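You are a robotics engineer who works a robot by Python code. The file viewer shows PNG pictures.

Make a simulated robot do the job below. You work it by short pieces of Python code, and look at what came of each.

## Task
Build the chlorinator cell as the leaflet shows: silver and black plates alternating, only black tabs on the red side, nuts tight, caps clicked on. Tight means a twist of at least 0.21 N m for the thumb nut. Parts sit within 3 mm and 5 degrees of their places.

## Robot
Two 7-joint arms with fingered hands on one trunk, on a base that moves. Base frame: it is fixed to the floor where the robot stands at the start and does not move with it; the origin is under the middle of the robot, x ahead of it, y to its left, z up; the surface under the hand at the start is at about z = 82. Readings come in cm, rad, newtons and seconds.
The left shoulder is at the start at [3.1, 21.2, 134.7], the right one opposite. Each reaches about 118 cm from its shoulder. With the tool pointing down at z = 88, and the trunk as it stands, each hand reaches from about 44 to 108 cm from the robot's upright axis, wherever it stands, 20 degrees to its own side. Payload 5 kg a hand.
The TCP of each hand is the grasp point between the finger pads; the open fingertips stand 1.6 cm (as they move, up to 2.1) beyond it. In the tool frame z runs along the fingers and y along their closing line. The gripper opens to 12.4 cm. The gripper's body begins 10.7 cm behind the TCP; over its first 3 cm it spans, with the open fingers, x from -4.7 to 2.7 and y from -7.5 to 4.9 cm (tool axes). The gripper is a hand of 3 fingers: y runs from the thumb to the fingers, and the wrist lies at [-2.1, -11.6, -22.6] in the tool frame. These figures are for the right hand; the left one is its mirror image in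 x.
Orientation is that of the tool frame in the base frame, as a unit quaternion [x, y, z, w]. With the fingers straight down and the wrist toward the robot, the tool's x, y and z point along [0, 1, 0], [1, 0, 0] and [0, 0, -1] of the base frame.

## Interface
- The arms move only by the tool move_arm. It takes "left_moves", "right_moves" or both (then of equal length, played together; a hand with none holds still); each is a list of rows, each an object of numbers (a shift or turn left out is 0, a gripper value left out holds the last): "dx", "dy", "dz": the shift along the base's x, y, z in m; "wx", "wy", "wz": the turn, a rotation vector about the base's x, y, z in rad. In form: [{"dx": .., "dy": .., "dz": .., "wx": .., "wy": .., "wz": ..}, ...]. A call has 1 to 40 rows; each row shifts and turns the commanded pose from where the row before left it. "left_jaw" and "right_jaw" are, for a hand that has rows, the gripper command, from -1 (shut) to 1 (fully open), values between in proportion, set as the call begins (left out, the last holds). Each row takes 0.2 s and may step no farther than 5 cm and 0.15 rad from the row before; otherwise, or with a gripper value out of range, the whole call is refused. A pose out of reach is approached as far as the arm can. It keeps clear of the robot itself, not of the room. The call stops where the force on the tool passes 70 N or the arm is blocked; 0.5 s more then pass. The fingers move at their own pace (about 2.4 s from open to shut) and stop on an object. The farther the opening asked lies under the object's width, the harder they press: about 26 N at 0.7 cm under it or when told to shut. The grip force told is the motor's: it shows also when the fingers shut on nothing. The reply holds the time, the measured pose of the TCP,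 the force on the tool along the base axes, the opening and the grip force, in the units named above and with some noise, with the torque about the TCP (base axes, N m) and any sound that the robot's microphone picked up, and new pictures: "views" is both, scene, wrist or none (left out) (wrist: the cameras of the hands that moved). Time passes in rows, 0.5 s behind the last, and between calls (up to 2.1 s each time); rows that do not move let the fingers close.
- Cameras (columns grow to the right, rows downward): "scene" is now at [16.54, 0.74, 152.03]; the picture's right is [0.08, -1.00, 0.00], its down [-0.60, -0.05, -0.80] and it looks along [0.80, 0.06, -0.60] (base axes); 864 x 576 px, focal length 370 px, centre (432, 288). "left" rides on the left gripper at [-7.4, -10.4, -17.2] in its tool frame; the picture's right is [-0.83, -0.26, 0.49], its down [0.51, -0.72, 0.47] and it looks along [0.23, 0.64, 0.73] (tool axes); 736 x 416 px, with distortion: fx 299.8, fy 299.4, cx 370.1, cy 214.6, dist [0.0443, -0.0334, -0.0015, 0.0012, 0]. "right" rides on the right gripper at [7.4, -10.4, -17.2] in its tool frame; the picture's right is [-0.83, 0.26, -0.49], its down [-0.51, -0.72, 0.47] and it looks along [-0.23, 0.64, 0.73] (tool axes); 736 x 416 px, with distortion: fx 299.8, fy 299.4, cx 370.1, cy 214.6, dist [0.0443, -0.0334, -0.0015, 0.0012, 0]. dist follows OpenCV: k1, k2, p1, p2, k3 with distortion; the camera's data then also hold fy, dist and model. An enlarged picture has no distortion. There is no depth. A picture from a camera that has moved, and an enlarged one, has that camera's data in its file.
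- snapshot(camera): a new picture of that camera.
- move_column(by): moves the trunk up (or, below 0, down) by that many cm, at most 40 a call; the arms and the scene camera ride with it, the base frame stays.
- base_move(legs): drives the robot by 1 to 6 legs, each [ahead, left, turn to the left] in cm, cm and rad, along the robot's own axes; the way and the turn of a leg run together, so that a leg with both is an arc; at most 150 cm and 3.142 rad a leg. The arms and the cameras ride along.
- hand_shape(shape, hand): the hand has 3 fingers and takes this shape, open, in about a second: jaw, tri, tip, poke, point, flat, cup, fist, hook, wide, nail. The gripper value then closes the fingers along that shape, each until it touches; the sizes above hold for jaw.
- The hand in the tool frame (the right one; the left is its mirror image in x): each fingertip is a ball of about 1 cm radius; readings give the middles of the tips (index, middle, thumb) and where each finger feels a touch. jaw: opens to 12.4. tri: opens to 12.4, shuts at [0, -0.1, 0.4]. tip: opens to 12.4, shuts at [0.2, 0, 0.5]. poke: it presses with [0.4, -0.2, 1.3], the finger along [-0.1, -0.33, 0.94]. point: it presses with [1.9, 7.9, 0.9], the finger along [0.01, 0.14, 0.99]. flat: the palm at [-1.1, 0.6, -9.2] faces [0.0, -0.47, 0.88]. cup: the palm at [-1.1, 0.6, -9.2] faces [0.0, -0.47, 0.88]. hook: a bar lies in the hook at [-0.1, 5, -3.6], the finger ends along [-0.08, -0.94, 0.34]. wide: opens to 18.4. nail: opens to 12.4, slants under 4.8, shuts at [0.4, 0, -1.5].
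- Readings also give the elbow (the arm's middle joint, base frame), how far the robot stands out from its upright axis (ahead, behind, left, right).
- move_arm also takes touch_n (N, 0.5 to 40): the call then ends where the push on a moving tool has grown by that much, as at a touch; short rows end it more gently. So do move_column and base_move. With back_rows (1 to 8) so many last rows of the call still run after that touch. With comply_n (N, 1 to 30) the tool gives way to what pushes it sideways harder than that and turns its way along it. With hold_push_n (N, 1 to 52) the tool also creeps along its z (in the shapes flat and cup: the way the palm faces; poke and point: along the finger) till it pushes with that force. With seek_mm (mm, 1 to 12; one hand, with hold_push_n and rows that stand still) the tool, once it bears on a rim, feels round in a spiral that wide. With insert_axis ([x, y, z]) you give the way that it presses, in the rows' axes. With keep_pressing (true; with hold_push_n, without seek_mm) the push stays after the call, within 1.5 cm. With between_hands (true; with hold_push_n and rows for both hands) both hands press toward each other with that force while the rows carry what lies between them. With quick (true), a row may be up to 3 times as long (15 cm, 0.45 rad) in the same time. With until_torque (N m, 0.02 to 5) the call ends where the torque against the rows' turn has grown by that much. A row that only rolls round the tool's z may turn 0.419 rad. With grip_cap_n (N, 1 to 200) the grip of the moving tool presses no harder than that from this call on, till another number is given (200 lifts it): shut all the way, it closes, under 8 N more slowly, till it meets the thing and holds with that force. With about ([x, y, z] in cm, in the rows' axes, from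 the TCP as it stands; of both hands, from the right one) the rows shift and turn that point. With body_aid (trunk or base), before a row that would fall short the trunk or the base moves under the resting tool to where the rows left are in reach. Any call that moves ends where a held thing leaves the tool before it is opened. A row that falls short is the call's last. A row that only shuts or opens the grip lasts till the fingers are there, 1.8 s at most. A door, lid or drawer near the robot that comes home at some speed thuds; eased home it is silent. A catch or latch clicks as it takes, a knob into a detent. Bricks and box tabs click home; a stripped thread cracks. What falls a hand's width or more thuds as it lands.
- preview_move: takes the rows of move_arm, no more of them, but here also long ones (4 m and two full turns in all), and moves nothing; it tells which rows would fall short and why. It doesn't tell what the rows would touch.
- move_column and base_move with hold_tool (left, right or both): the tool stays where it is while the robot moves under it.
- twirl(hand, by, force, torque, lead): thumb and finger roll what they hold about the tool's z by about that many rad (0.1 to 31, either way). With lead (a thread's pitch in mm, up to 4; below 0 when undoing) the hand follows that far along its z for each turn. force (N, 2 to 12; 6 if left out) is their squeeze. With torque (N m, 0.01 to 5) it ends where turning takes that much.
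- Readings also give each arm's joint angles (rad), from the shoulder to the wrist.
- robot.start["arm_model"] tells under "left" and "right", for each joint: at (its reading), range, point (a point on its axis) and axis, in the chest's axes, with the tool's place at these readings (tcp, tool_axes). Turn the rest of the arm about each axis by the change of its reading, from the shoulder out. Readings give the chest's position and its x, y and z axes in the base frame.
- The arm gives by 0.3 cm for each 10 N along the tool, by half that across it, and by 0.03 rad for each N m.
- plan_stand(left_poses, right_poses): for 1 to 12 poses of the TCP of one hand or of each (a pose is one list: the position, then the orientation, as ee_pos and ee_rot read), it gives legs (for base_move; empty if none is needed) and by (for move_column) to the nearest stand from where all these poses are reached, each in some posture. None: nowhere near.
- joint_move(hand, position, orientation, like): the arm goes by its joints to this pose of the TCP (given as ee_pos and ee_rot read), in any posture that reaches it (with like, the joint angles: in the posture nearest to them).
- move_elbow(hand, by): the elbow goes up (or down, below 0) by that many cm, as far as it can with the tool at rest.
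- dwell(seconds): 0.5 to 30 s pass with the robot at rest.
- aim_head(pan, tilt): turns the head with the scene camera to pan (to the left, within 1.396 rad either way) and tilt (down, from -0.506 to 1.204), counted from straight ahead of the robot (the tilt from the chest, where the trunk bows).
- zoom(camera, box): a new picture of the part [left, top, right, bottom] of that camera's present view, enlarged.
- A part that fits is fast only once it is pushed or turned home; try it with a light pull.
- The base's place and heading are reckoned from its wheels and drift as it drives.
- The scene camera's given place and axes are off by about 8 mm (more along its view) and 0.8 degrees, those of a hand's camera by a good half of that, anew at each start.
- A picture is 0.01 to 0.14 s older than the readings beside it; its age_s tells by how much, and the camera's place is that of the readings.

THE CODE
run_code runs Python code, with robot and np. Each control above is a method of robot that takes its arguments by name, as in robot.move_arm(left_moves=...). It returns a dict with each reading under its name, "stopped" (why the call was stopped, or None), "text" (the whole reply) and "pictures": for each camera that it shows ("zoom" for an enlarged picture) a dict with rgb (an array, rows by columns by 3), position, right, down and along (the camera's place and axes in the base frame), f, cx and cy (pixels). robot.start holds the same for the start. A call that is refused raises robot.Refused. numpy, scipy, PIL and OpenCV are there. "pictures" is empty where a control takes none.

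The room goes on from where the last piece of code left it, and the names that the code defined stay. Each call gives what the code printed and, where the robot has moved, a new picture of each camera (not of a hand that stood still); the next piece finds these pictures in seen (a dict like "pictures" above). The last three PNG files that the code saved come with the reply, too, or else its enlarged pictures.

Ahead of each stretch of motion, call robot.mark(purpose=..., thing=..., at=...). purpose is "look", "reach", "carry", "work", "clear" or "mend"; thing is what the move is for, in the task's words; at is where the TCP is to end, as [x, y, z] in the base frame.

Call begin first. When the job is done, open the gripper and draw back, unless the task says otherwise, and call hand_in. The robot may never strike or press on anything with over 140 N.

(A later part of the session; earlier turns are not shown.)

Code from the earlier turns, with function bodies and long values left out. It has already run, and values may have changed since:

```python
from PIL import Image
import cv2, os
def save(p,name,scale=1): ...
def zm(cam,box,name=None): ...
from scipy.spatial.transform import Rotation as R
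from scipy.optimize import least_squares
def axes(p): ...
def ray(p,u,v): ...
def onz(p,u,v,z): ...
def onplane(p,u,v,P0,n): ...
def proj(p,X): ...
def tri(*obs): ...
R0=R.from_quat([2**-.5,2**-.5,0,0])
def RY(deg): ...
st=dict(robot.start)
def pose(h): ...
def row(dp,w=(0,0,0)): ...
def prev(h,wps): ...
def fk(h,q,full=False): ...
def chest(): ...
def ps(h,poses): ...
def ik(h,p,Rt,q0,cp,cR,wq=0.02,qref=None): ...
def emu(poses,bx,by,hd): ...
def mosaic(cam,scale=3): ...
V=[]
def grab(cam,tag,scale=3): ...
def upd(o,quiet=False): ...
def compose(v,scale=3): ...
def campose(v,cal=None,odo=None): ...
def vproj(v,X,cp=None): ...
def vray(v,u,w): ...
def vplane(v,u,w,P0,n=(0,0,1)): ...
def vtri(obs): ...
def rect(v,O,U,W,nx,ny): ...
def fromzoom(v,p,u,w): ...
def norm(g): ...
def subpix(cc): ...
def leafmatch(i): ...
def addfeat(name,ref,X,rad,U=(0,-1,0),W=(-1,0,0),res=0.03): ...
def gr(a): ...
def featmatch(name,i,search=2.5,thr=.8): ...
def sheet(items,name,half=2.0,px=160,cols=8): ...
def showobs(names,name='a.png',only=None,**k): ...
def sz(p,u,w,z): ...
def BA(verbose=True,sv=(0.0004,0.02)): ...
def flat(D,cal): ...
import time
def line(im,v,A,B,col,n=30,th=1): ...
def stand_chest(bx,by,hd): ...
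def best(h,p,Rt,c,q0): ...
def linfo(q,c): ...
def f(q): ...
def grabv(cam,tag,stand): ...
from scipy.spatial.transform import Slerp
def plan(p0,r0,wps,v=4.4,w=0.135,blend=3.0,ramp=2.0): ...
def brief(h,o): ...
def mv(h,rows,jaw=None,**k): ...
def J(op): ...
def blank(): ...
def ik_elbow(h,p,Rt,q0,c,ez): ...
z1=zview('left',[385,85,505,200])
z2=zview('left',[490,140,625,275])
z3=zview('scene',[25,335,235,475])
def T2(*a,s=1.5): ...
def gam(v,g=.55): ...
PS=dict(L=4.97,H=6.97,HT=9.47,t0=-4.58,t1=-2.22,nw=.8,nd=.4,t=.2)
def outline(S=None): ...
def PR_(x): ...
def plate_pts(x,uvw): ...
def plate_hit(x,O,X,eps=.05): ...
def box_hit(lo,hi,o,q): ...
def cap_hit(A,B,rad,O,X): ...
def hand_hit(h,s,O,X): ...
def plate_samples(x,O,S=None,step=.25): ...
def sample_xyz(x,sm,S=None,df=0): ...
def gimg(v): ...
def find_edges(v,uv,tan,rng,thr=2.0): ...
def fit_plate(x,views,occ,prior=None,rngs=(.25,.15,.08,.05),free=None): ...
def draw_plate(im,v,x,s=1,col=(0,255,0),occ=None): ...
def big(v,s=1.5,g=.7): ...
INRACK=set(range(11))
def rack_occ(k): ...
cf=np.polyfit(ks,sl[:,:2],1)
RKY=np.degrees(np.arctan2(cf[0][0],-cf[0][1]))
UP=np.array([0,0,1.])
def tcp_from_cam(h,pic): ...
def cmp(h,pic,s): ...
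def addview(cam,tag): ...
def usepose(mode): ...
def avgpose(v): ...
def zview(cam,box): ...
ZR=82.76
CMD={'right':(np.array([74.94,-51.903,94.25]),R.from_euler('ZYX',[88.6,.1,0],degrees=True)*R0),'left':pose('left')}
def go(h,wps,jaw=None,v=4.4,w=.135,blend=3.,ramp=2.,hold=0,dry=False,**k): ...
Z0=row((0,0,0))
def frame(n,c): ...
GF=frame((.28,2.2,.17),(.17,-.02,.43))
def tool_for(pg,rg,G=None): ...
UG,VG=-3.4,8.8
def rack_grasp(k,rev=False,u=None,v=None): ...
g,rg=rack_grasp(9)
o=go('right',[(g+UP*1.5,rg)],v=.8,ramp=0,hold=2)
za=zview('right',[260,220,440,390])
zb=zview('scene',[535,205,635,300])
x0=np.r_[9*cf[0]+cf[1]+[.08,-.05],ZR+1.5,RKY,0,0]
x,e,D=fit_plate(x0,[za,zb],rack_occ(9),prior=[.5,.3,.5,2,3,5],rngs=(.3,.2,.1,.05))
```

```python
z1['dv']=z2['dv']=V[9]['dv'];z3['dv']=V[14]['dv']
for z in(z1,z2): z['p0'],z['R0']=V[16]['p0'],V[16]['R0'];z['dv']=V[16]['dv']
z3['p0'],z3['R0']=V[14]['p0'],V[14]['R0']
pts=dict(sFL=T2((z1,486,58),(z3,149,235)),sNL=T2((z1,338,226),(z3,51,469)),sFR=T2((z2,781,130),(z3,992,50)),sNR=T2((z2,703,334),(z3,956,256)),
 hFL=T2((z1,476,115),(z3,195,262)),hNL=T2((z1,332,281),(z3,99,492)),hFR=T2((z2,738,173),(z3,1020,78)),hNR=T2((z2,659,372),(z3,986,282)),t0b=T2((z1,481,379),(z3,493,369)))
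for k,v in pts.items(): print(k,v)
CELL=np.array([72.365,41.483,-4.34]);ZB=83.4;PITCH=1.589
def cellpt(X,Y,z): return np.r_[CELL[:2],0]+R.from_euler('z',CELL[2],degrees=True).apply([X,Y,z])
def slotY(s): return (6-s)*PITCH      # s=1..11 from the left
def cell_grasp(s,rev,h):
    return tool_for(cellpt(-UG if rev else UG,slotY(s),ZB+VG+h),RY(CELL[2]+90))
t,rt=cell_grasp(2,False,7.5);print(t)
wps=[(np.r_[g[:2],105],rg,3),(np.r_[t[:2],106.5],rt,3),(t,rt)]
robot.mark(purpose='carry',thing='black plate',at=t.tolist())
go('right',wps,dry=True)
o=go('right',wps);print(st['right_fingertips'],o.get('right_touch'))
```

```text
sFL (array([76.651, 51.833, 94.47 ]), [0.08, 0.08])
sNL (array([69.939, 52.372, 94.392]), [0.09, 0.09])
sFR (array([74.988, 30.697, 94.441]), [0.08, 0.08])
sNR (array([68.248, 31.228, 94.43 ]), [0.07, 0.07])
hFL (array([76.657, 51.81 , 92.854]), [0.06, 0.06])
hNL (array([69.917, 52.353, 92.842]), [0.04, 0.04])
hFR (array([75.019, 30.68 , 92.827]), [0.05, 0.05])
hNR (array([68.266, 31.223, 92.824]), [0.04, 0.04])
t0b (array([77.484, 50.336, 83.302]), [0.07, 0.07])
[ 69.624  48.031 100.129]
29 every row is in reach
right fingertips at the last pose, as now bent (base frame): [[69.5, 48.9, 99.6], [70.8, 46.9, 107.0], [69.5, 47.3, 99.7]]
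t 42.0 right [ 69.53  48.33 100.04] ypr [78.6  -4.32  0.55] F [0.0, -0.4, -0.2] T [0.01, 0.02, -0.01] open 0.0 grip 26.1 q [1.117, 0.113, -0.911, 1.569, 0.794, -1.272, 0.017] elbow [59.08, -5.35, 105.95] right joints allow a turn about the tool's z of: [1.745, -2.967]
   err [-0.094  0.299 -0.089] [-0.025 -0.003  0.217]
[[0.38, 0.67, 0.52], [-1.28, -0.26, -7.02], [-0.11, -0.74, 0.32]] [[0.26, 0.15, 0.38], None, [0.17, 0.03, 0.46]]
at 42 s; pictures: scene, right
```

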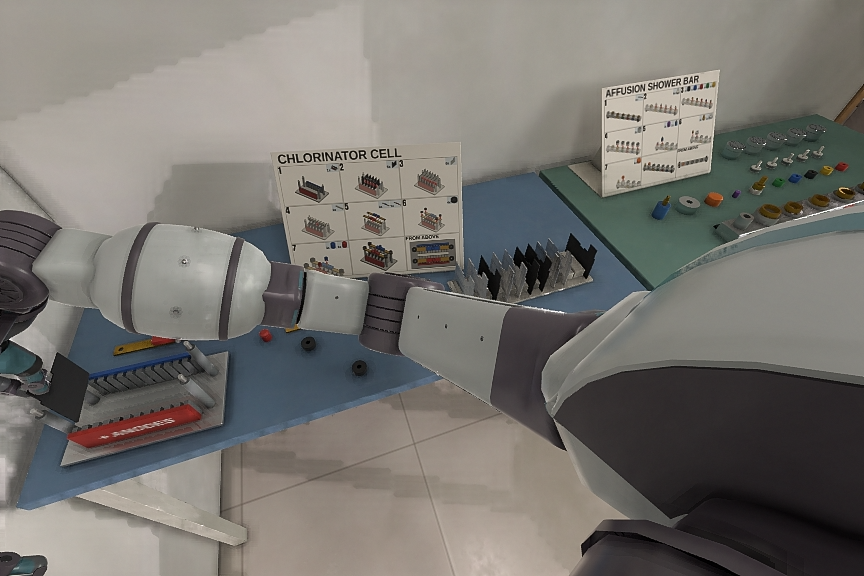

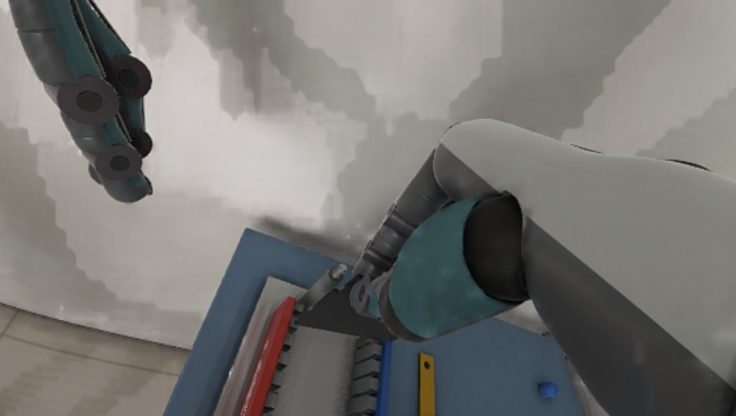

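```python
CS=dict(wo=6.05,wt=5.35,wy=9.17,wz=5.02,px=3.39,py=10.56,pr=.85,pz=9.5,sr=.38,sz=11.05,bx=7.8,by=12.9,tx=4.25,tz=4.5,sw=.155,pitch=1.589)
def cellR(c): return R.from_euler('z',c[2],degrees=True)
def cell_edges(S,o):
    """points and tangents in the cell frame (z from the base top) for a camera at o"""
    Pp=[];Tt=[]
    def seg(A,B,n):
        A=np.array(A,float);B=np.array(B,float)
        for f in np.linspace(.08,.92,n): Pp.append(A+(B-A)*f);Tt.append((B-A)/np.linalg.norm(B-A))
    for sx in(-1,1):
        X=sx*S['wo'] if sx*o[0]<6 else sx*S['wt'];seg((X,-S['wy'],S['wz']),(X,S['wy'],S['wz']),40)
        if sx*o[0]>6.5: seg((sx*S['wo'],-S['wy'],0),(sx*S['wo'],S['wy'],0),30)
        for sy in(-1,1):
            if sy*o[1]<9: seg((sx*S['wo'],sy*S['wy'],S['wz']),(sx*S['wt'],sy*S['wy'],S['wz']),4)
            if (sy*o[1]>9.2)!=(sx*o[0]>6.05): seg((sx*S['wo'],sy*S['wy'],0),(sx*S['wo'],sy*S['wy'],S['wz']),14)
            c=np.array([sx*S['px'],sy*S['py']]);d=o[:2]-c;a0=np.arctan2(d[1],d[0]);dn=np.linalg.norm(d)
            for rr,z0,z1,n in((S['pr'],.8,S['pz']-.3,22),(S['sr'],S['pz']+.7,S['sz']-.15,4)):
                for sg in(-1,1):
                    a=a0+sg*np.arccos(min(1,rr/dn));q=c+rr*np.array([np.cos(a),np.sin(a)]);seg((*q,z0),(*q,z1),n)
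            for a in a0+np.r_[np.linspace(-1.2,1.2,9),1.9,2.2,-1.9,-2.2]:
                Pp.append(np.r_[c+S['pr']*np.array([np.cos(a),np.sin(a)]),S['pz']]);Tt.append(np.array([-np.sin(a),np.cos(a),0]))
    return np.array(Pp),np.array(Tt)
INCELL={}
def cell_local(X,c=None):
    c=CELL if c is None else c;return cellR(c).inv().apply(np.array(X)-[c[0],c[1],ZB])
def cell_world(q,c=None):
    c=CELL if c is None else c;return cellR(c).apply(q)+[c[0],c[1],ZB]
def cell_hit(O,X,posts=True):
    o=cell_local(O);q=cell_local(X);q=q+(o-q)/np.linalg.norm(o-q,axis=1)[:,None]*.15;out=np.zeros(len(q),bool)
    for sx in(-1,1):
        a,b=sorted((sx*5.4,sx*5.97));out|=box_hit((a,-9.1,0),(b,9.1,4.93),o,q)
        a,b=sorted((sx*4.25,sx*5.4));out|=box_hit((a,-9.1,0),(b,9.1,4.5),o,q)
        for sy in(-1,1):
            c=np.array([sx*CS['px'],sy*CS['py']]);d=(q-o)[:,:2];dd=(d*d).sum(1);t=((c-o[:2])@d.T)/dd;m=np.linalg.norm(o[:2]+d*t[:,None]-c,axis=1)
            for rr,zt in((CS['pr']-.08,CS['pz']-.05),(CS['sr']-.05,CS['sz'])):
                hw=np.sqrt(np.maximum(rr*rr-m*m,0)/dd);te=np.minimum(t+hw,1);out|=(m<rr)&(t-hw<1)&(o[2]+(q[:,2]-o[2])*te<zt)
    return out
def scene_occ(skip=None,held=None):
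    def occ(v,O,X):
        out=cell_hit(O,X)
        for h in('right','left'): out|=hand_hit(h,v['st'],O,X)
        for s,x in INCELL.items():
            if s!=skip: out|=plate_hit(x,O,X)
        if held is not None: out|=plate_hit(held,O,X,.25)
        return out
    return occ
def dvpose(v,dv):
    w={k:x for k,x in v.items() if k!='dv'};p,Rm=campose(w);return p+dv[3:],Rm@R.from_rotvec(dv[:3]).as_matrix()
def cell_meas(v,occ,rg_,c=None):
    cp_=campose(v);o=cell_local(cp_[0],c);q,t=cell_edges(CS,o);X=cell_world(q,c);uv=vproj(v,X,cp_);tt=vproj(v,cell_world(q+t*.02,c),cp_)-uv
    tt/=np.linalg.norm(tt,axis=1)[:,None];pxcm=v['f']/np.mean((X-cp_[0])@cp_[1][:,2]);e,n,ok=find_edges(v,np.nan_to_num(uv),np.nan_to_num(tt),max(2,rg_*pxcm),thr=2.5)
    return dict(v=v,o=o,e=e,n=n,ok=ok&~occ(v,cp_[0],X),pxcm=pxcm)
def rob(a,sc): return np.sign(a)*np.sqrt(np.log1p((a/sc)**2))*.5
def fit_cell(views,occ,keys=(),move=True,rngs=(.3,.15,.08,.06),sv=(.0008,.05)):
    global CELL,ZB
    for v in views: v.setdefault('dv',np.zeros(6))
    for rg_ in rngs:
        M=[cell_meas(v,occ,rg_) for v in views];x0=np.r_[CELL,0,[CS[k] for k in keys],np.concatenate([v['dv'] for v in views])];nk=4+len(keys)
        def f(x,parts=False):
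            S=dict(CS);S.update(zip(keys,x[4:nk]));r=[]
            for j,m in enumerate(M):
                q,_=cell_edges(S,m['o']);X=cell_world(q[m['ok']],x[:3])+[0,0,x[3]]
                r.append(((vproj(m['v'],X,dvpose(m['v'],x[nk+6*j:nk+6*j+6]))-m['e'][m['ok']])*m['n'][m['ok']]).sum(1)/m['pxcm'])
            if parts: return r
            return np.r_[rob(np.concatenate(r),max(.015,rg_/5)),(x[:4]-x0[:4])/([1,1,3,.3 if keys else 1e-4] if move else 1e-4),(x[4:nk]-x0[4:nk])/.2,(x[nk:].reshape(-1,6)/np.r_[[sv[0]]*3,[sv[1]]*3]).ravel()]
        s=least_squares(f,x0,x_scale='jac',max_nfev=12);x=s.x;CELL=x[:3].copy();ZB+=x[3];CS.update(zip(keys,x[4:nk]))
        for j,v in enumerate(views): v['dv']=x[nk+6*j:nk+6*j+6]
    x[3]=0
    return [(len(a),round(float(np.median(np.abs(a))),3)) for a in f(x,True)]
def draw_cell(im,v,s,occ,col=(255,255,0)):
    cp_=campose(v);q,t=cell_edges(CS,cell_local(cp_[0]));X=cell_world(q);X=X[~occ(v,cp_[0],X)]
    for u in (vproj(v,X,cp_)+.5)*s-.5:
        if np.isfinite(u).all(): cv2.circle(im,tuple(np.round(u*16).astype(int)),14,col,-1,cv2.LINE_AA,4)
def held_guess(rev,h='right',G=None):
    G=G or GF;p,r=pose(h);rg=r*G[1];pg=p+r.apply(G[0])
    Rp=rg*(RY(-90 if rev else 90)).inv();return np.r_[pg-Rp.apply([UG,0,VG]),Rp.as_euler('ZXY',degrees=True)]
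xh=held_guess(False);print(xh)
vl=zview('left',[370,60,630,300]);vr=zview('right',[230,250,420,416]);vsn=zview('scene',[20,335,235,475])
old=[dict(V[i]) for i in(1,10,16,0,17,7)]
print(fit_cell([vl,vr,vsn]+old,scene_occ(held=xh),keys=('wo','wt','wy','wz','px','py','pr','pz','sr')));print(CELL,ZB,CS)
for v in[vl,vr,vsn]+old: print(np.degrees(v['dv'][:3]),v['dv'][3:])
for v,nm in((vl,'a.png'),(vr,'b.png'),(vsn,'c.png')):
    im=big(v);draw_cell(im,v,1.5,scene_occ(held=xh));draw_plate(im,v,xh,1.5,occ=scene_occ());Image.fromarray(im).save(nm)
```

```text
[72.753 48.128 90.812 -4.123 -0.025 -0.004]
[(346, 0.017), (103, 0.006), (300, 0.005), (245, 0.017), (135, 0.005), (364, 0.009), (321, 0.01), (291, 0.007), (199, 0.012)]
[72.474 41.523 -4.504] 83.38131698259298 {'wo': np.float64(6.080818533775697), 'wt': np.float64(5.242149259102969), 'wy': np.float64(9.184562382255756), 'wz': np.float64(4.896281211223133), 'px': np.float64(3.393998950655612), 'py': np.float64(10.59043588944359), 'pr': np.float64(0.8001663531056948), 'pz': np.float64(9.487403170884324), 'sr': np.float64(0.39606620295009676), 'sz': 11.05, 'bx': 7.8, 'by': 12.9, 'tx': 4.25, 'tz': 4.5, 'sw': 0.155, 'pitch': 1.589}
[ 0.022 -0.007  0.033] [-0.017 -0.013 -0.039]
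[0.028 0.007 0.007] [0.031 0.057 0.01 ]
[-0.011  0.004  0.   ] [0.014 0.002 0.016]
[ 0.006 -0.007 -0.007] [-0.023  0.001  0.008]
[-0.009 -0.015 -0.042] [ 0.007 -0.042 -0.055]
[0.043 0.006 0.019] [-0.02   0.002  0.037]
[0.018 0.002 0.012] [ 0.024  0.005 -0.004]
[-0.01  -0.004  0.005] [ 0.015  0.004 -0.006]
[ 0.023 -0.006  0.011] [-0.031 -0.015  0.035]
at 42 s; pictures: a.png, b.png, c.png
```

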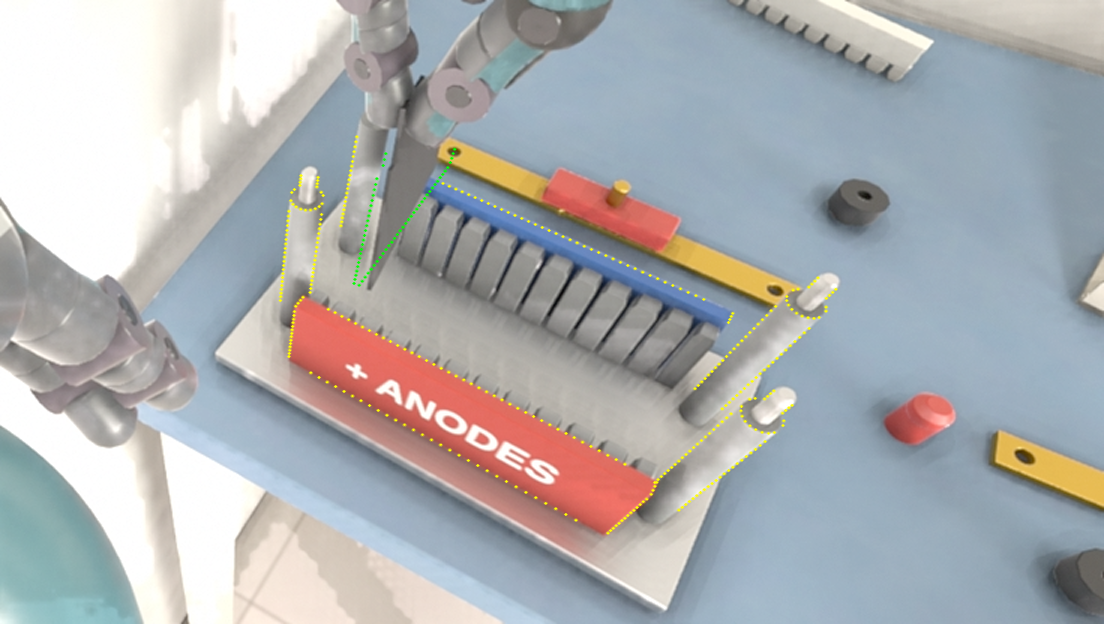

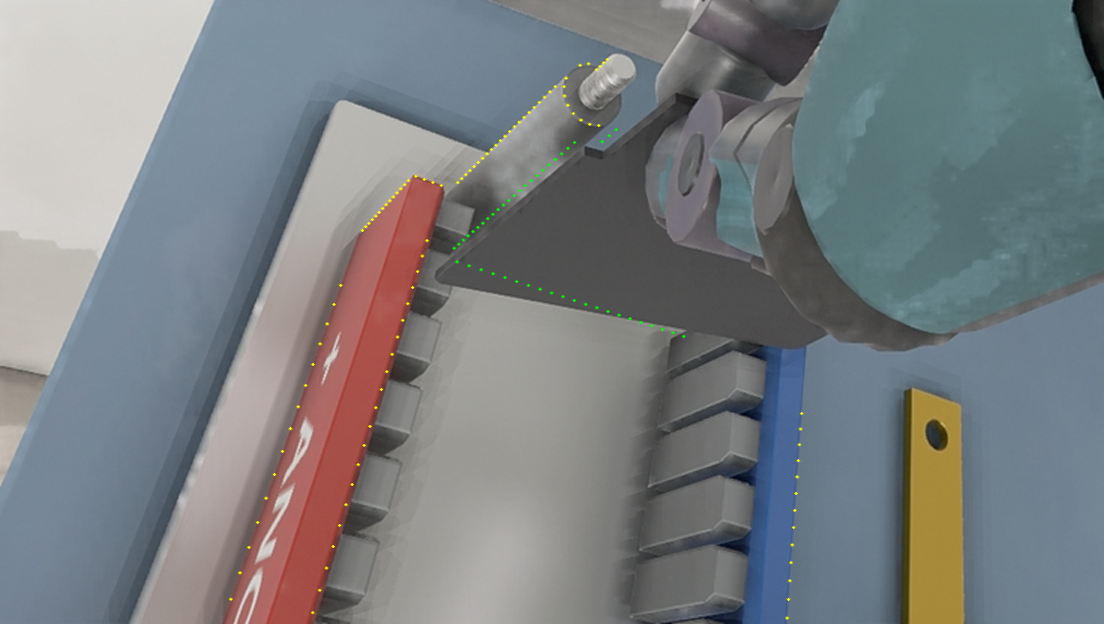

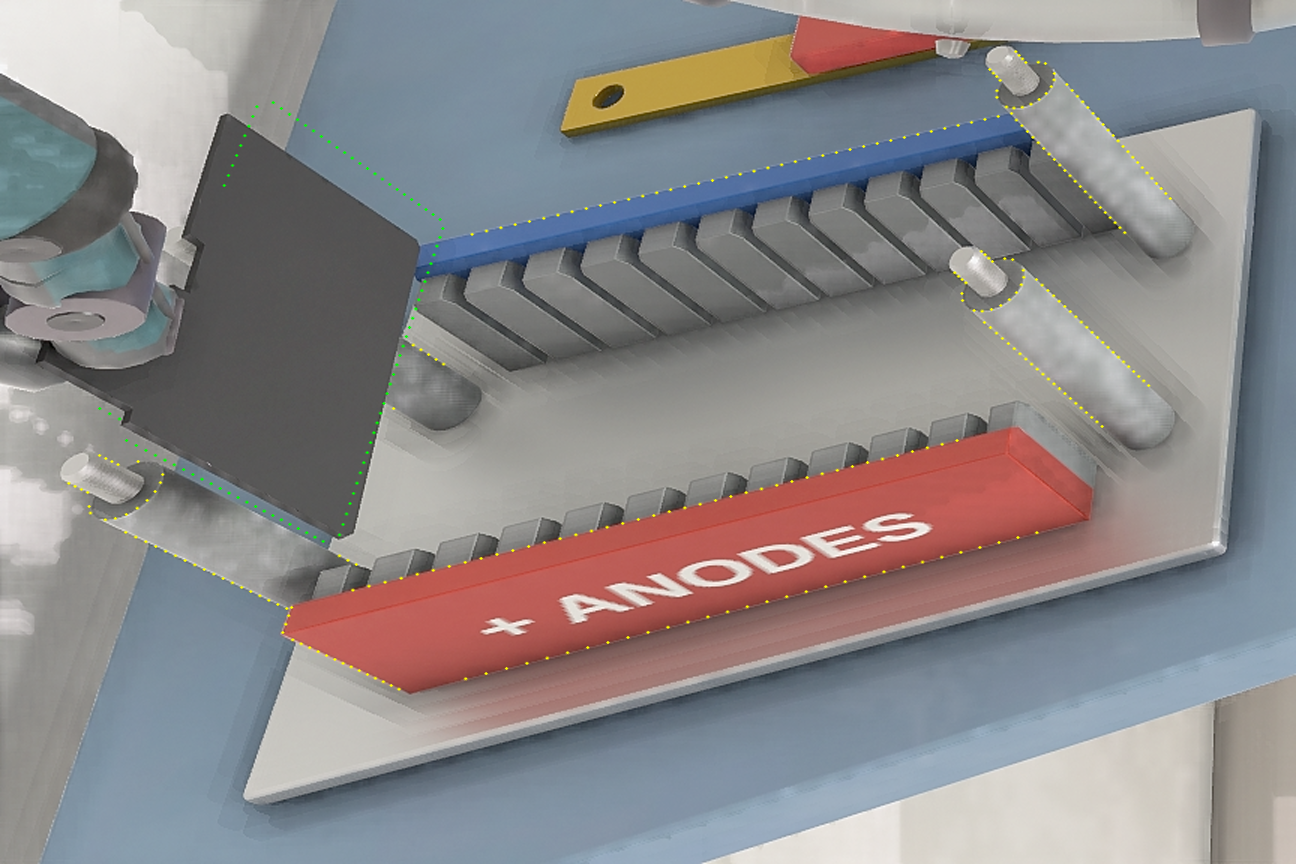

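```python
PITCH=1.6
def score_plate(x,views,occ):
    sc=0;tot=0
    for v in views:
        cp_=campose(v);sm=plate_samples(x,cp_[0]);X=sample_xyz(x,sm);keep=~occ(v,cp_[0],X);sm=sm[keep];X=X[keep]
        if len(sm)<3: continue
        uv=vproj(v,X,cp_);t=vproj(v,sample_xyz(x,sm,df=.01),cp_)-uv;t/=np.linalg.norm(t,axis=1)[:,None]
        pxcm=v['f']/np.mean((X-cp_[0])@cp_[1][:,2]);e,n,ok=find_edges(v,np.nan_to_num(uv),np.nan_to_num(t),max(2,.08*pxcm))
        sc+=(ok&(np.abs(((uv-e)*n).sum(1))/pxcm<.04)).sum();tot+=len(ok)
    return sc,tot
def about(x,rot,c):
    Rp=rot*PR_(x);return np.r_[c+rot.apply(np.array(x[:3])-c),Rp.as_euler('ZXY',degrees=True)]
def fit_held(x0,views,occ,yaws=(-4,0,4,8),leans=(-4,0,4),pits=(0,)):
    c=plate_pts(x0,[UG,0,VG]);res=[]
    for a in yaws:
        for b in leans:
          for cc in pits:
            try:
                x,e,D=fit_plate(about(x0,R.from_euler('ZXY',[a,b,cc],degrees=True),c),views,occ,prior=[.6,.6,.5,5,5,4],rngs=(.45,.25,.12,.06));res.append((score_plate(x,views,occ),x,e))
            except Exception as ex: pass
    res.sort(key=lambda r:-r[0][0]);return res
def report(x,s):
    for nm,u in(('tab end',-PS['L']),('far end',PS['L'])): print('  ',nm,'bottom',cell_local(plate_pts(x,[u,0,0]))-[0,slotY(s),0],'top',cell_local(plate_pts(x,[u,0,PS['H']]))-[0,slotY(s),0])
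views=[vl,vr,vsn];t0=time.time();res=fit_held(xh,views,scene_occ());print(time.time()-t0)
for r_ in res[:4]: print(r_)
xh=res[0][1];report(xh,2)
for v,nm in((vl,'a.png'),(vr,'b.png'),(vsn,'c.png')):
    im=big(v);draw_plate(im,v,xh,1.5,occ=scene_occ());Image.fromarray(im[:, :700] if nm!='b.png' else im[:400,300:]).save(nm)
```

```text
7.087597846984863
((np.int64(220), 233), array([72.329, 48.055, 90.995,  3.858, -3.013,  3.363]), [(74, 0.017), (56, 0.008), (105, 0.004)])
((np.int64(220), 233), array([72.328, 48.054, 90.995,  3.865, -3.023,  3.392]), [(73, 0.018), (55, 0.009), (104, 0.004)])
((np.int64(220), 233), array([72.329, 48.054, 90.995,  3.863, -3.019,  3.386]), [(73, 0.017), (55, 0.009), (104, 0.004)])
((np.int64(220), 233), array([72.328, 48.054, 90.995,  3.864, -3.022,  3.39 ]), [(73, 0.017), (55, 0.009), (104, 0.004)])
   tab end bottom [-5.568 -0.606  7.905] top [-5.216 -0.185 14.853]
   far end bottom [4.254 0.807 7.323] top [ 4.605  1.228 14.271]
at 42 s; pictures: a.png, b.png, c.png
```

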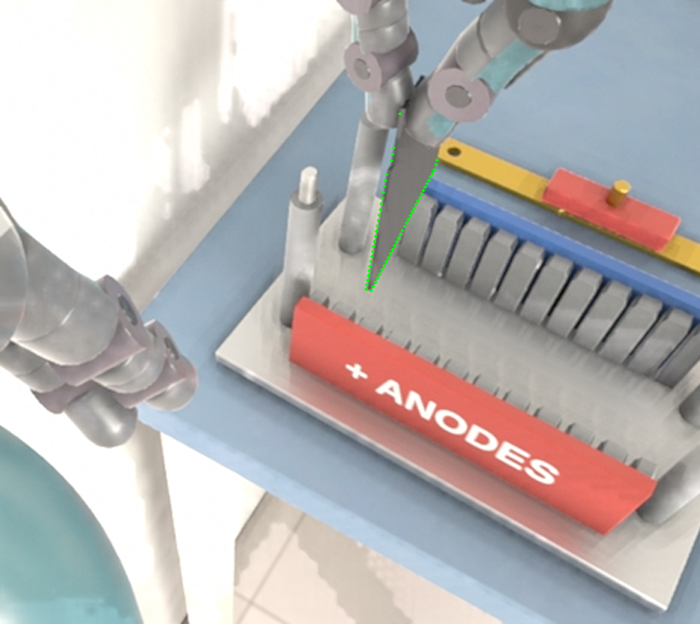

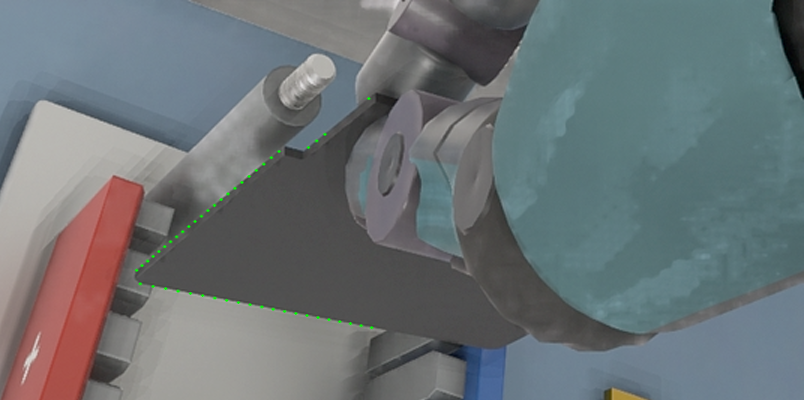

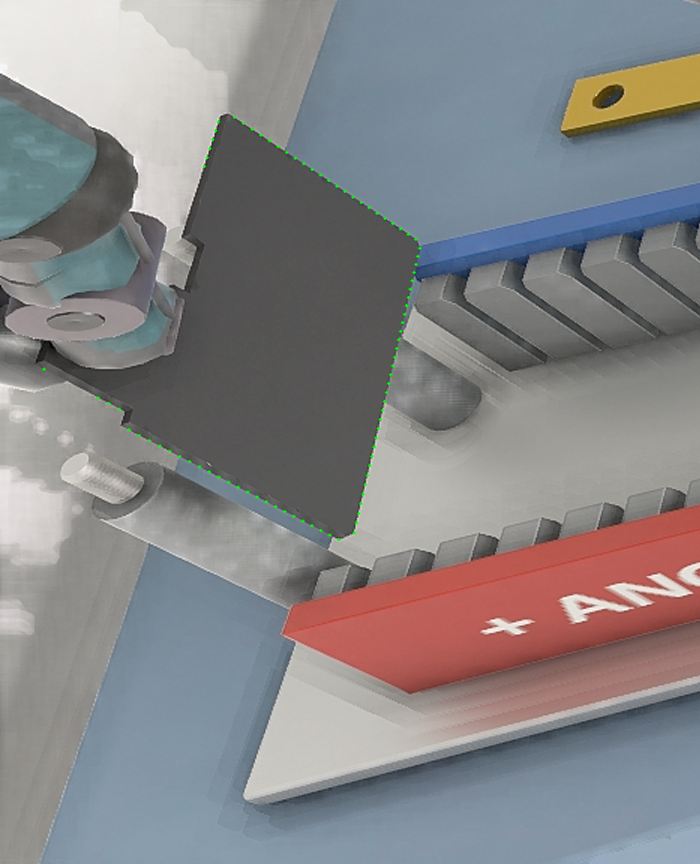

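```python
def inhand(x,h='right'):
    p,r=pose(h);Rp=r.inv()*PR_(x);print('  in hand: normal',Rp.apply([0,1,0]),'up',Rp.apply([0,0,1]),'pinch uv',PR_(x).inv().apply(p+r.apply(GF[0])-x[:3]))
inhand(xh)
def plate_goal(s,rev,hh): return np.r_[cell_world([0,slotY(s),hh]),CELL[2]+(180 if rev else 0),0,0]
def tool_to(x,xg,h='right'):
    p,r=CMD[h];dR=PR_(xg)*PR_(x).inv();return xg[:3]+dR.apply(p-x[:3]),dR*r
def look_cell(x0,s,yaws=(0,),leans=(0,),pits=(0,),show=True,reg=True):
    vl=zview('left',[370,60,630,300]);vr=zview('right',[230,250,420,416]);vsn=zview('scene',[20,335,235,475]);views=[vl,vr,vsn]
    if reg: print('  cell reg',fit_cell(views,scene_occ(held=x0),move=False,rngs=(.2,.1,.06),sv=(.0012,.08)),[np.r_[np.degrees(v['dv'][:3]),v['dv'][3:]].round(2) for v in views])
    res=fit_held(x0,views,scene_occ(skip=s),yaws,leans,pits);x=res[0][1];print('  ',res[0]);report(x,s)
    if show:
        ims=[]
        for v in views:
            im=big(v,1);draw_plate(im,v,x,1,occ=scene_occ(skip=s));uv=vproj(v,plate_pts(x,[0,0,3]));a=int(np.clip(uv[0]-190,0,im.shape[1]-400));b=int(np.clip(uv[1]-208,0,im.shape[0]-416));ims.append(im[b:b+416,a:a+400])
        Image.fromarray(np.hstack(ims)).save('a.png')
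    return x,views
xg=plate_goal(2,False,5.6);t,rt=tool_to(xh,xg);print(t)
robot.mark(purpose='carry',thing='black plate',at=t.tolist())
o=go('right',[(t,rt)],v=1,w=.06);print(st['right_fingertips'],o.get('right_touch'))
xh,views=look_cell(xg,2);inhand(xh)
```

```text
in hand: normal [0.262 0.957 0.128] up [-0.033  0.141 -0.989] pinch uv [-3.441  0.067  8.445]
[69.729 47.836 97.937]
t 43.5 right [69.66 47.76 97.81] ypr [70.28 -8.28 -2.06] F [-0.3, 0.9, -0.9] T [0.05, 0.03, 0.04] open 0.0 grip 25.9 q [1.04, 0.134, -0.927, 1.648, 0.586, -1.216, 0.171] elbow [57.24, -6.81, 103.01] right joints allow a turn about the tool's z of: [1.745, -3.142]
   err [-0.069 -0.076 -0.127] [ 0.078 -0.186 -0.122]
[[0.38, 0.67, 0.52], [-1.28, -0.26, -7.02], [-0.11, -0.74, 0.32]] [[0.17, 0.21, 0.46], None, [0.05, -0.06, 0.4]]
  cell reg [(355, 0.018), (126, 0.007), (246, 0.007)] [array([ 0.03,  0.01,  0.04, -0.02,  0.  , -0.06]), array([0.02, 0.02, 0.01, 0.01, 0.06, 0.01]), array([-0.03,  0.  ,  0.  ,  0.04,  0.  ,  0.01])]
   ((np.int64(223), 232), array([73.001, 47.569, 88.883, -4.934, -0.001,  0.081]), [(68, 0.024), (55, 0.007), (108, 0.003)])
   tab end bottom [-4.919 -0.294  5.509] top [-4.91  -0.294 12.479]
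   far end bottom [ 5.02  -0.369  5.495] top [ 5.03  -0.369 12.465]
  in hand: normal [0.26  0.957 0.13 ] up [-0.037  0.144 -0.989] pinch uv [-3.495 -0.016  8.488]
at 43 s; pictures: scene, right, a.png
```

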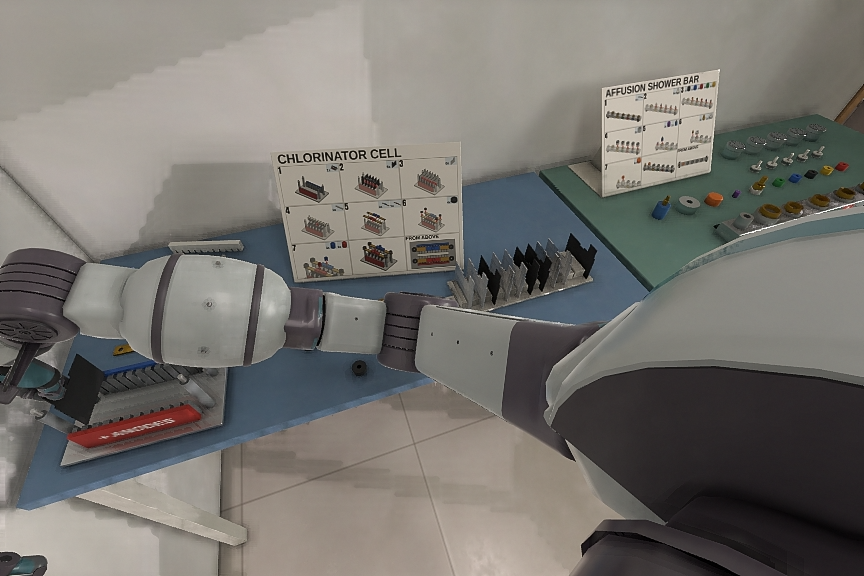

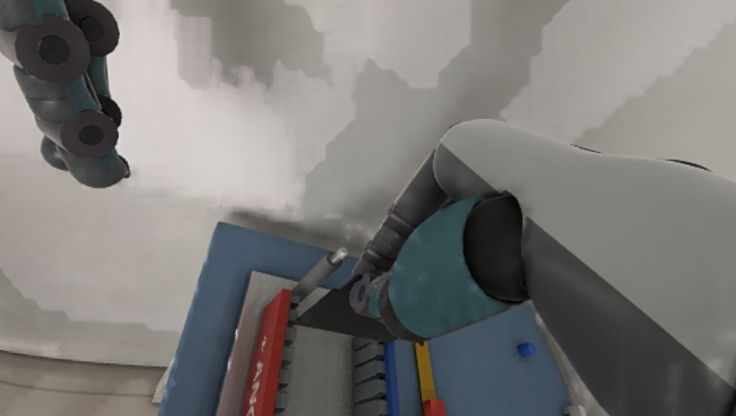

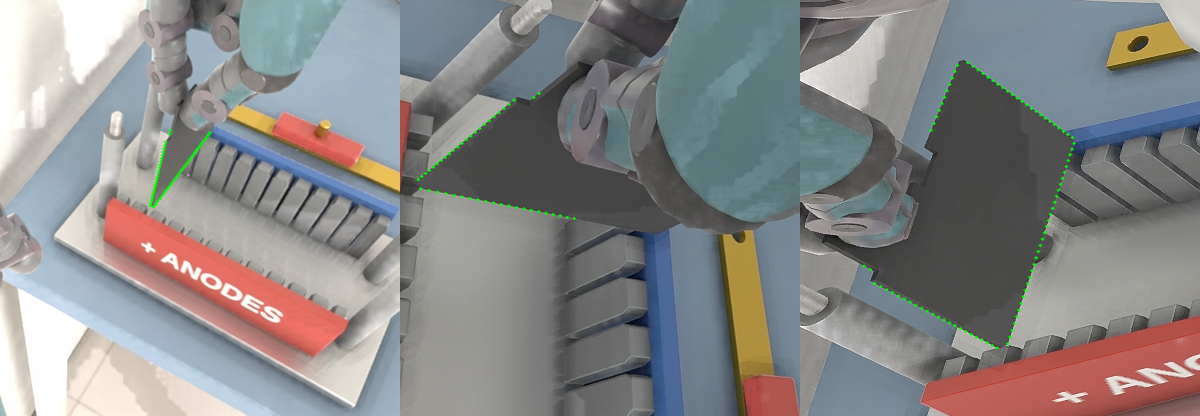

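```python
xg=plate_goal(2,False,5.0);t,rt=tool_to(xh,xg)
robot.mark(purpose='carry',thing='black plate',at=(t-UP*5.0).tolist())
o=go('right',[(t,rt,.2),(t-UP*5.15,rt)],v=.5,ramp=0,touch_n=4);print(st['right_fingertips'],o.get('right_touch'))
hh=5.0-(t[2]-pose('right')[0][2]);print(hh)
xh,views=look_cell(plate_goal(2,False,max(hh,0)),2);inhand(xh)
```

```text
t 46.3 right [69.69 48.22 92.18] ypr [70.87 -8.26 -2.1 ] F [0.2, -0.4, 2.0] T [0.02, 0.02, -0.02] open 0.0 grip 26.3 q [0.988, 0.134, -0.949, 1.587, 0.562, -1.124, 0.134] elbow [55.4, -7.47, 101.17] right joints allow a turn about the tool's z of: [2.094, -3.142]
   err [-0.     0.074 -0.1  ] [ 0.06  -0.14   0.032]
[[0.4, 0.85, 0.52], [-1.28, -0.26, -7.02], [-0.04, -0.7, 0.28]] [[0.26, 0.19, 0.38], None, [0.21, -0.02, 0.4]]
-0.2498146269639392
  cell reg [(277, 0.013), (84, 0.007), (181, 0.006)] [array([-0.03, -0.03,  0.02,  0.02,  0.  , -0.04]), array([ 0.01,  0.01, -0.04,  0.02, -0.01,  0.06]), array([-0.  ,  0.  , -0.01,  0.04,  0.04, -0.01])]
   ((np.int64(113), 128), array([73.023, 47.907, 83.322, -4.336, -0.384, -0.282]), [(32, 0.015), (31, 0.004), (60, 0.007)])
   tab end bottom [-4.924 -0.007 -0.083] top [-4.958  0.039  6.886]
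   far end bottom [ 5.016  0.022 -0.035] top [4.982 0.069 6.935]
  in hand: normal [0.261 0.956 0.136] up [-0.03   0.149 -0.988] pinch uv [-3.444  0.085  8.441]
at 46 s; pictures: scene, right, a.png
```

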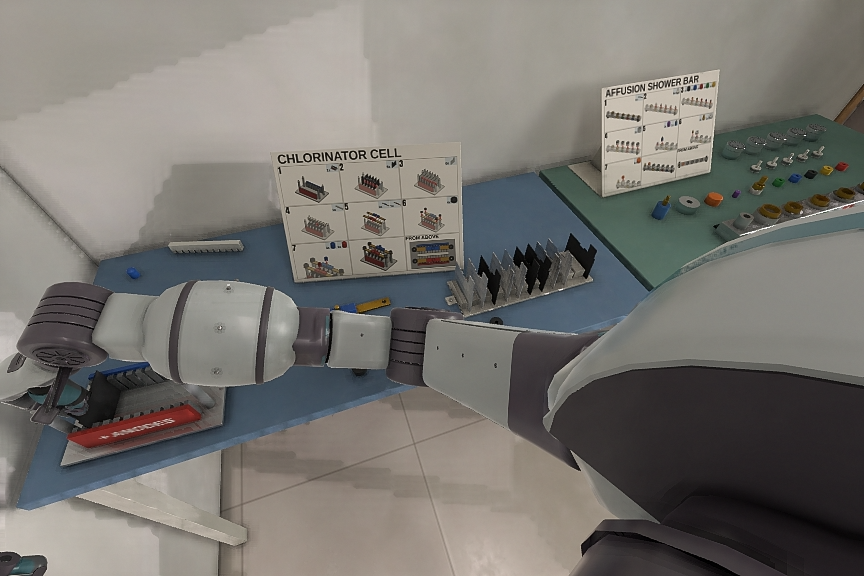

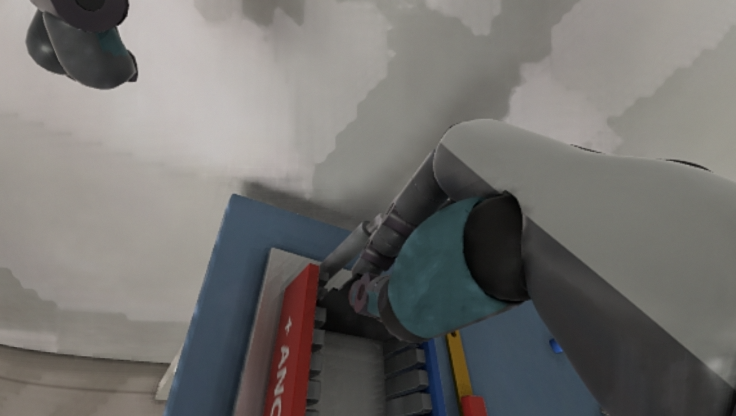

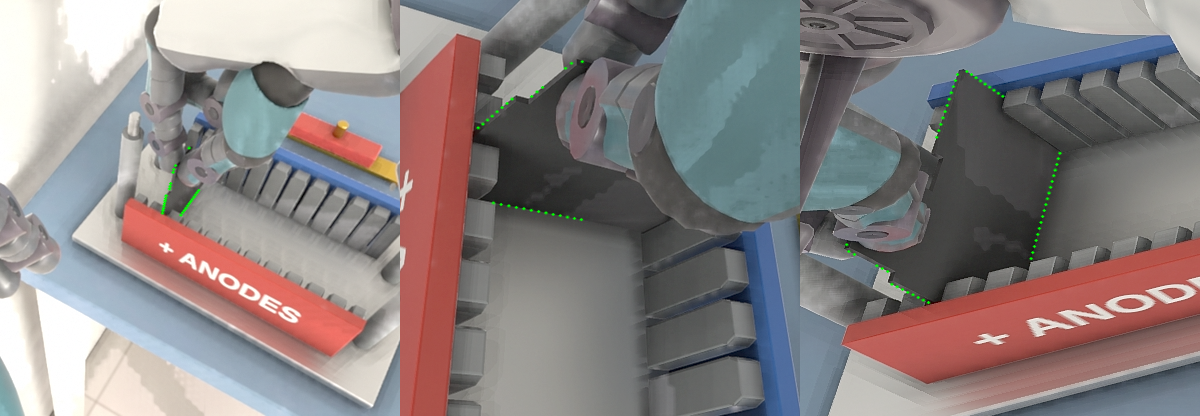

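```python
GF=frame((.26,.957,.13),(.17,0.,.43));ZR=82.85;VG=8.85
INCELL[2]=plate_goal(2,False,0);INRACK.discard(9)
def release():
    robot.mark(purpose='clear',thing='plate',at=CMD['right'][0].tolist());mv('right',[Z0],jaw=J(.7))
def reach(k,rev,via=()):
    g,rg=rack_grasp(k,rev);p,r=CMD['right'];nm='silver plate' if rev else 'black plate'
    robot.mark(purpose='reach',thing=nm,at=g.tolist())
    o=go('right',[(np.r_[p[:2],max(p[2]+4,100.5)],r,3)]+list(via)+[(np.r_[g[:2],99],rg,3),(g+UP*2.3,rg)])
    if o['stopped'] or np.linalg.norm(pose('right')[0]-g-UP*2.3)>.6: raise Exception('reach off')
    o=go('right',[(g,rg)],v=.5,ramp=0,touch_n=6);print(o.get('right_touch'))
    return o
def pinch():
    o=mv('right',[Z0],jaw=-1);print(st['right_fingertips'],o.get('right_touch'));return o
release();o=reach(10,False)
if not o['stopped']: pinch()
zb=zview('scene',[535,205,635,300]);save(gam(zb,.7),'a.png',1);save(zview('left',[370,60,630,300]),'b.png')
```

```text
t 47.8 right [69.63 48.06 92.02] ypr [70.87 -8.26 -2.1 ] F [-0.4, -0.6, -0.4] T [-0.04, 0.0, -0.01] open 0.79 grip 0.1 q [0.988, 0.134, -0.951, 1.587, 0.56, -1.124, 0.134] elbow [55.43, -7.65, 100.89] right joints allow a turn about the tool's z of: [2.094, -3.142]
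t 54.1 right [ 71.67 -54.95  94.38] ypr [72.72 -7.15  1.78] F [-0.4, 0.4, -0.1] T [-0.01, -0.02, 0.02] open 0.88 grip 0.0 q [1.044, 1.785, -1.477, 1.419, 2.789, -1.045, -1.892] elbow [33.87, -62.08, 140.13] right joints allow a turn about the tool's z of: [2.269, -1.745]
   err [-0.213 -0.066 -0.041] [-0.106 -0.158 -0.241]
t 55.5 right [ 71.88 -54.82  92.21] ypr [72.71 -7.    1.99] F [0.2, 1.2, -0.1] T [-0.01, 0.0, 0.02] open 0.88 grip 0.0 q [1.038, 1.754, -1.503, 1.391, 2.808, -1.028, -1.925] elbow [35.15, -61.64, 138.99] right joints allow a turn about the tool's z of: [2.269, -1.745]
   err [-0.003  0.064  0.089] [-0.185  0.085 -0.225]
None
t 56.9 right [ 71.85 -54.81  92.22] ypr [72.71 -7.    1.99] F [-0.4, 0.0, -0.6] T [-0.03, 0.03, 0.03] open 0.04 grip 25.9 q [1.038, 1.754, -1.504, 1.393, 2.808, -1.028, -1.923] elbow [35.15, -61.64, 138.99] right joints allow a turn about the tool's z of: [2.269, -1.745]
[[0.41, 0.67, 0.52], [-1.22, -0.45, -6.29], [-0.02, -0.84, 0.18]] [[0.2, 0.12, 0.4], None, [0.24, -0.09, 0.34]]
at 57 s; pictures: scene, right, a.png, b.png
```

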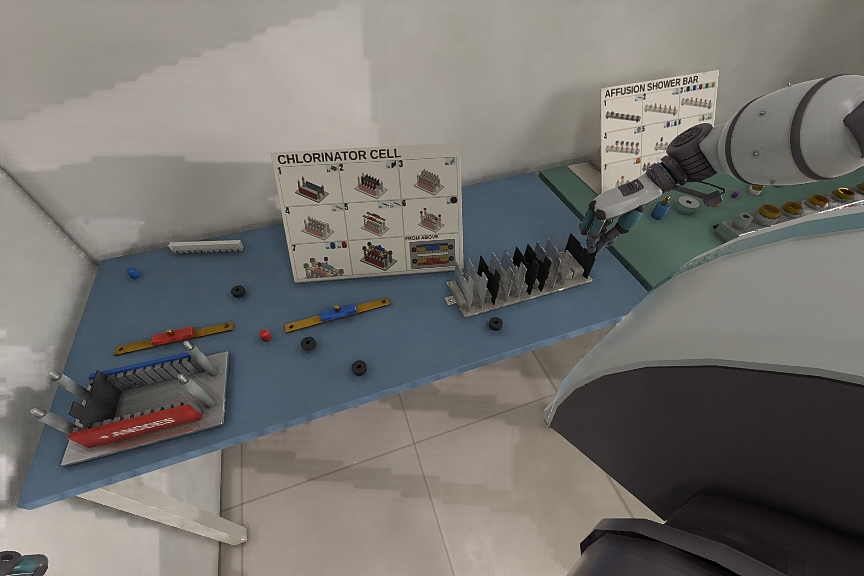

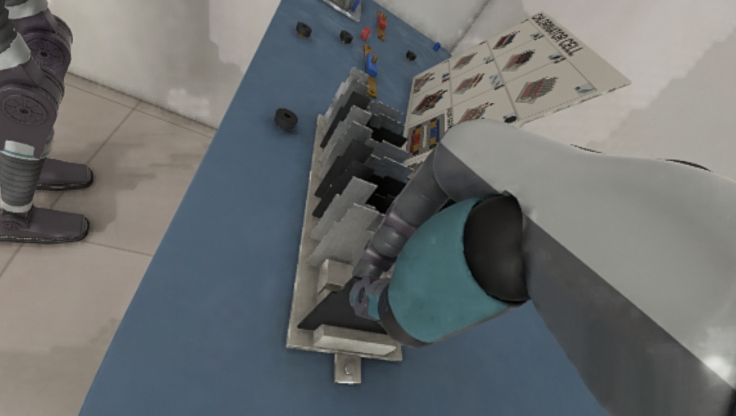

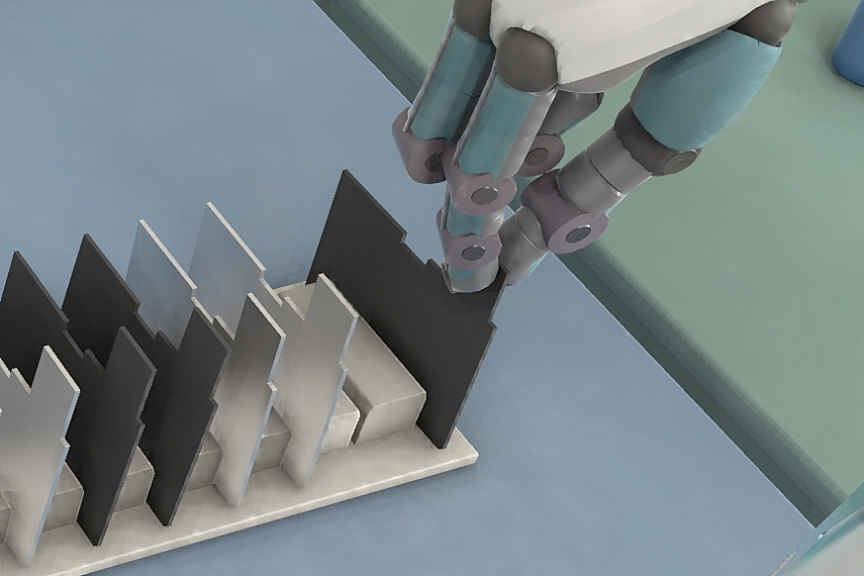

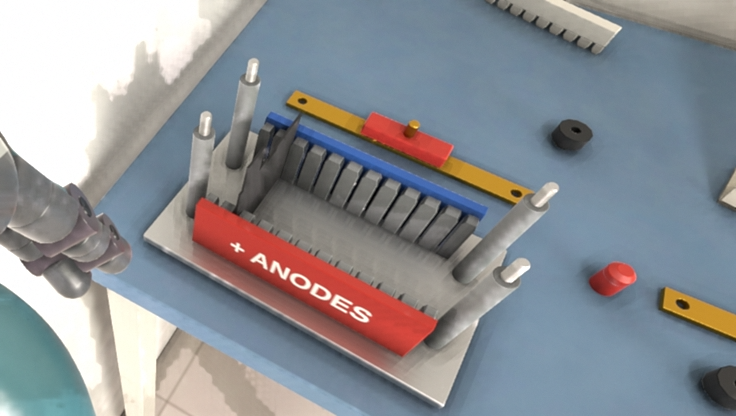

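```python
def tool_for_plate(xg,rev,G=None,v=None):
    Rg=PR_(xg)*RY(-90 if rev else 90);return tool_for(plate_pts(xg,[UG,0,v or VH]),Rg,G)
VH=8.55
def carry(s,rev,hh=6.1,via=()):
    p,r=CMD['right'];xg=plate_goal(s,rev,hh);t,rt=tool_for_plate(xg,rev);nm='silver plate' if rev else 'black plate'
    wps=[(np.r_[p[:2],105.5],r,2.5)]+list(via)+[(np.r_[t[:2],106.5],rt,2.5),(t,rt)]
    rows=plan(*CMD['right'],wps);txt=robot.preview_move(right_moves=rows)['text']
    if 'every row' not in txt: raise Exception(txt)
    robot.mark(purpose='carry',thing=nm,at=t.tolist())
    o=go('right',wps,hold=1);print(st['right_fingertips'],o.get('right_touch'))
    if o['stopped']: raise Exception(o['stopped'])
    return xg
INRACK.discard(10)
xg=carry(4,False)
xh,views=look_cell(xg,4,yaws=(-5,0,5),leans=(-3,0,3),pits=(0,3));inhand(xh)
```

```text
t 63.5 right [69.56 45.15 98.34] ypr [69.79 -7.2   2.1 ] F [0.0, 0.4, -0.5] T [0.0, 0.03, -0.01] open 0.0 grip 25.8 q [1.204, 0.288, -1.131, 1.689, 0.782, -1.096, 0.353] elbow [62.84, -12.09, 109.29] right joints allow a turn about the tool's z of: [1.571, -3.142]
   err [ 0.069  0.283 -0.112] [ 0.035  0.126 -0.364]
[[0.41, 0.67, 0.52], [-1.36, -0.21, -7.08], [-0.02, -0.84, 0.18]] [[0.34, 0.11, 0.48], None, [0.2, -0.12, 0.24]]
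  cell reg [(384, 0.014), (110, 0.012), (302, 0.006)] [array([-0.01,  0.02,  0.03,  0.  , -0.02, -0.05]), array([ 0.01, -0.  ,  0.01,  0.02,  0.  , -0.  ]), array([-0.02,  0.01,  0.  ,  0.02,  0.02,  0.02])]
   ((np.int64(218), 252), array([72.075, 44.785, 88.957, -3.43 , -1.313,  3.866]), [(62, 0.009), (60, 0.007), (108, 0.004)])
   tab end bottom [-5.611 -0.064  5.91 ] top [-5.145  0.104 12.863]
   far end bottom [4.304 0.106 5.24 ] top [ 4.771  0.274 12.193]
  in hand: normal [0.283 0.947 0.153] up [-0.022  0.166 -0.986] pinch uv [-3.293  0.113  8.766]
at 63 s; pictures: scene, right, a.png
```

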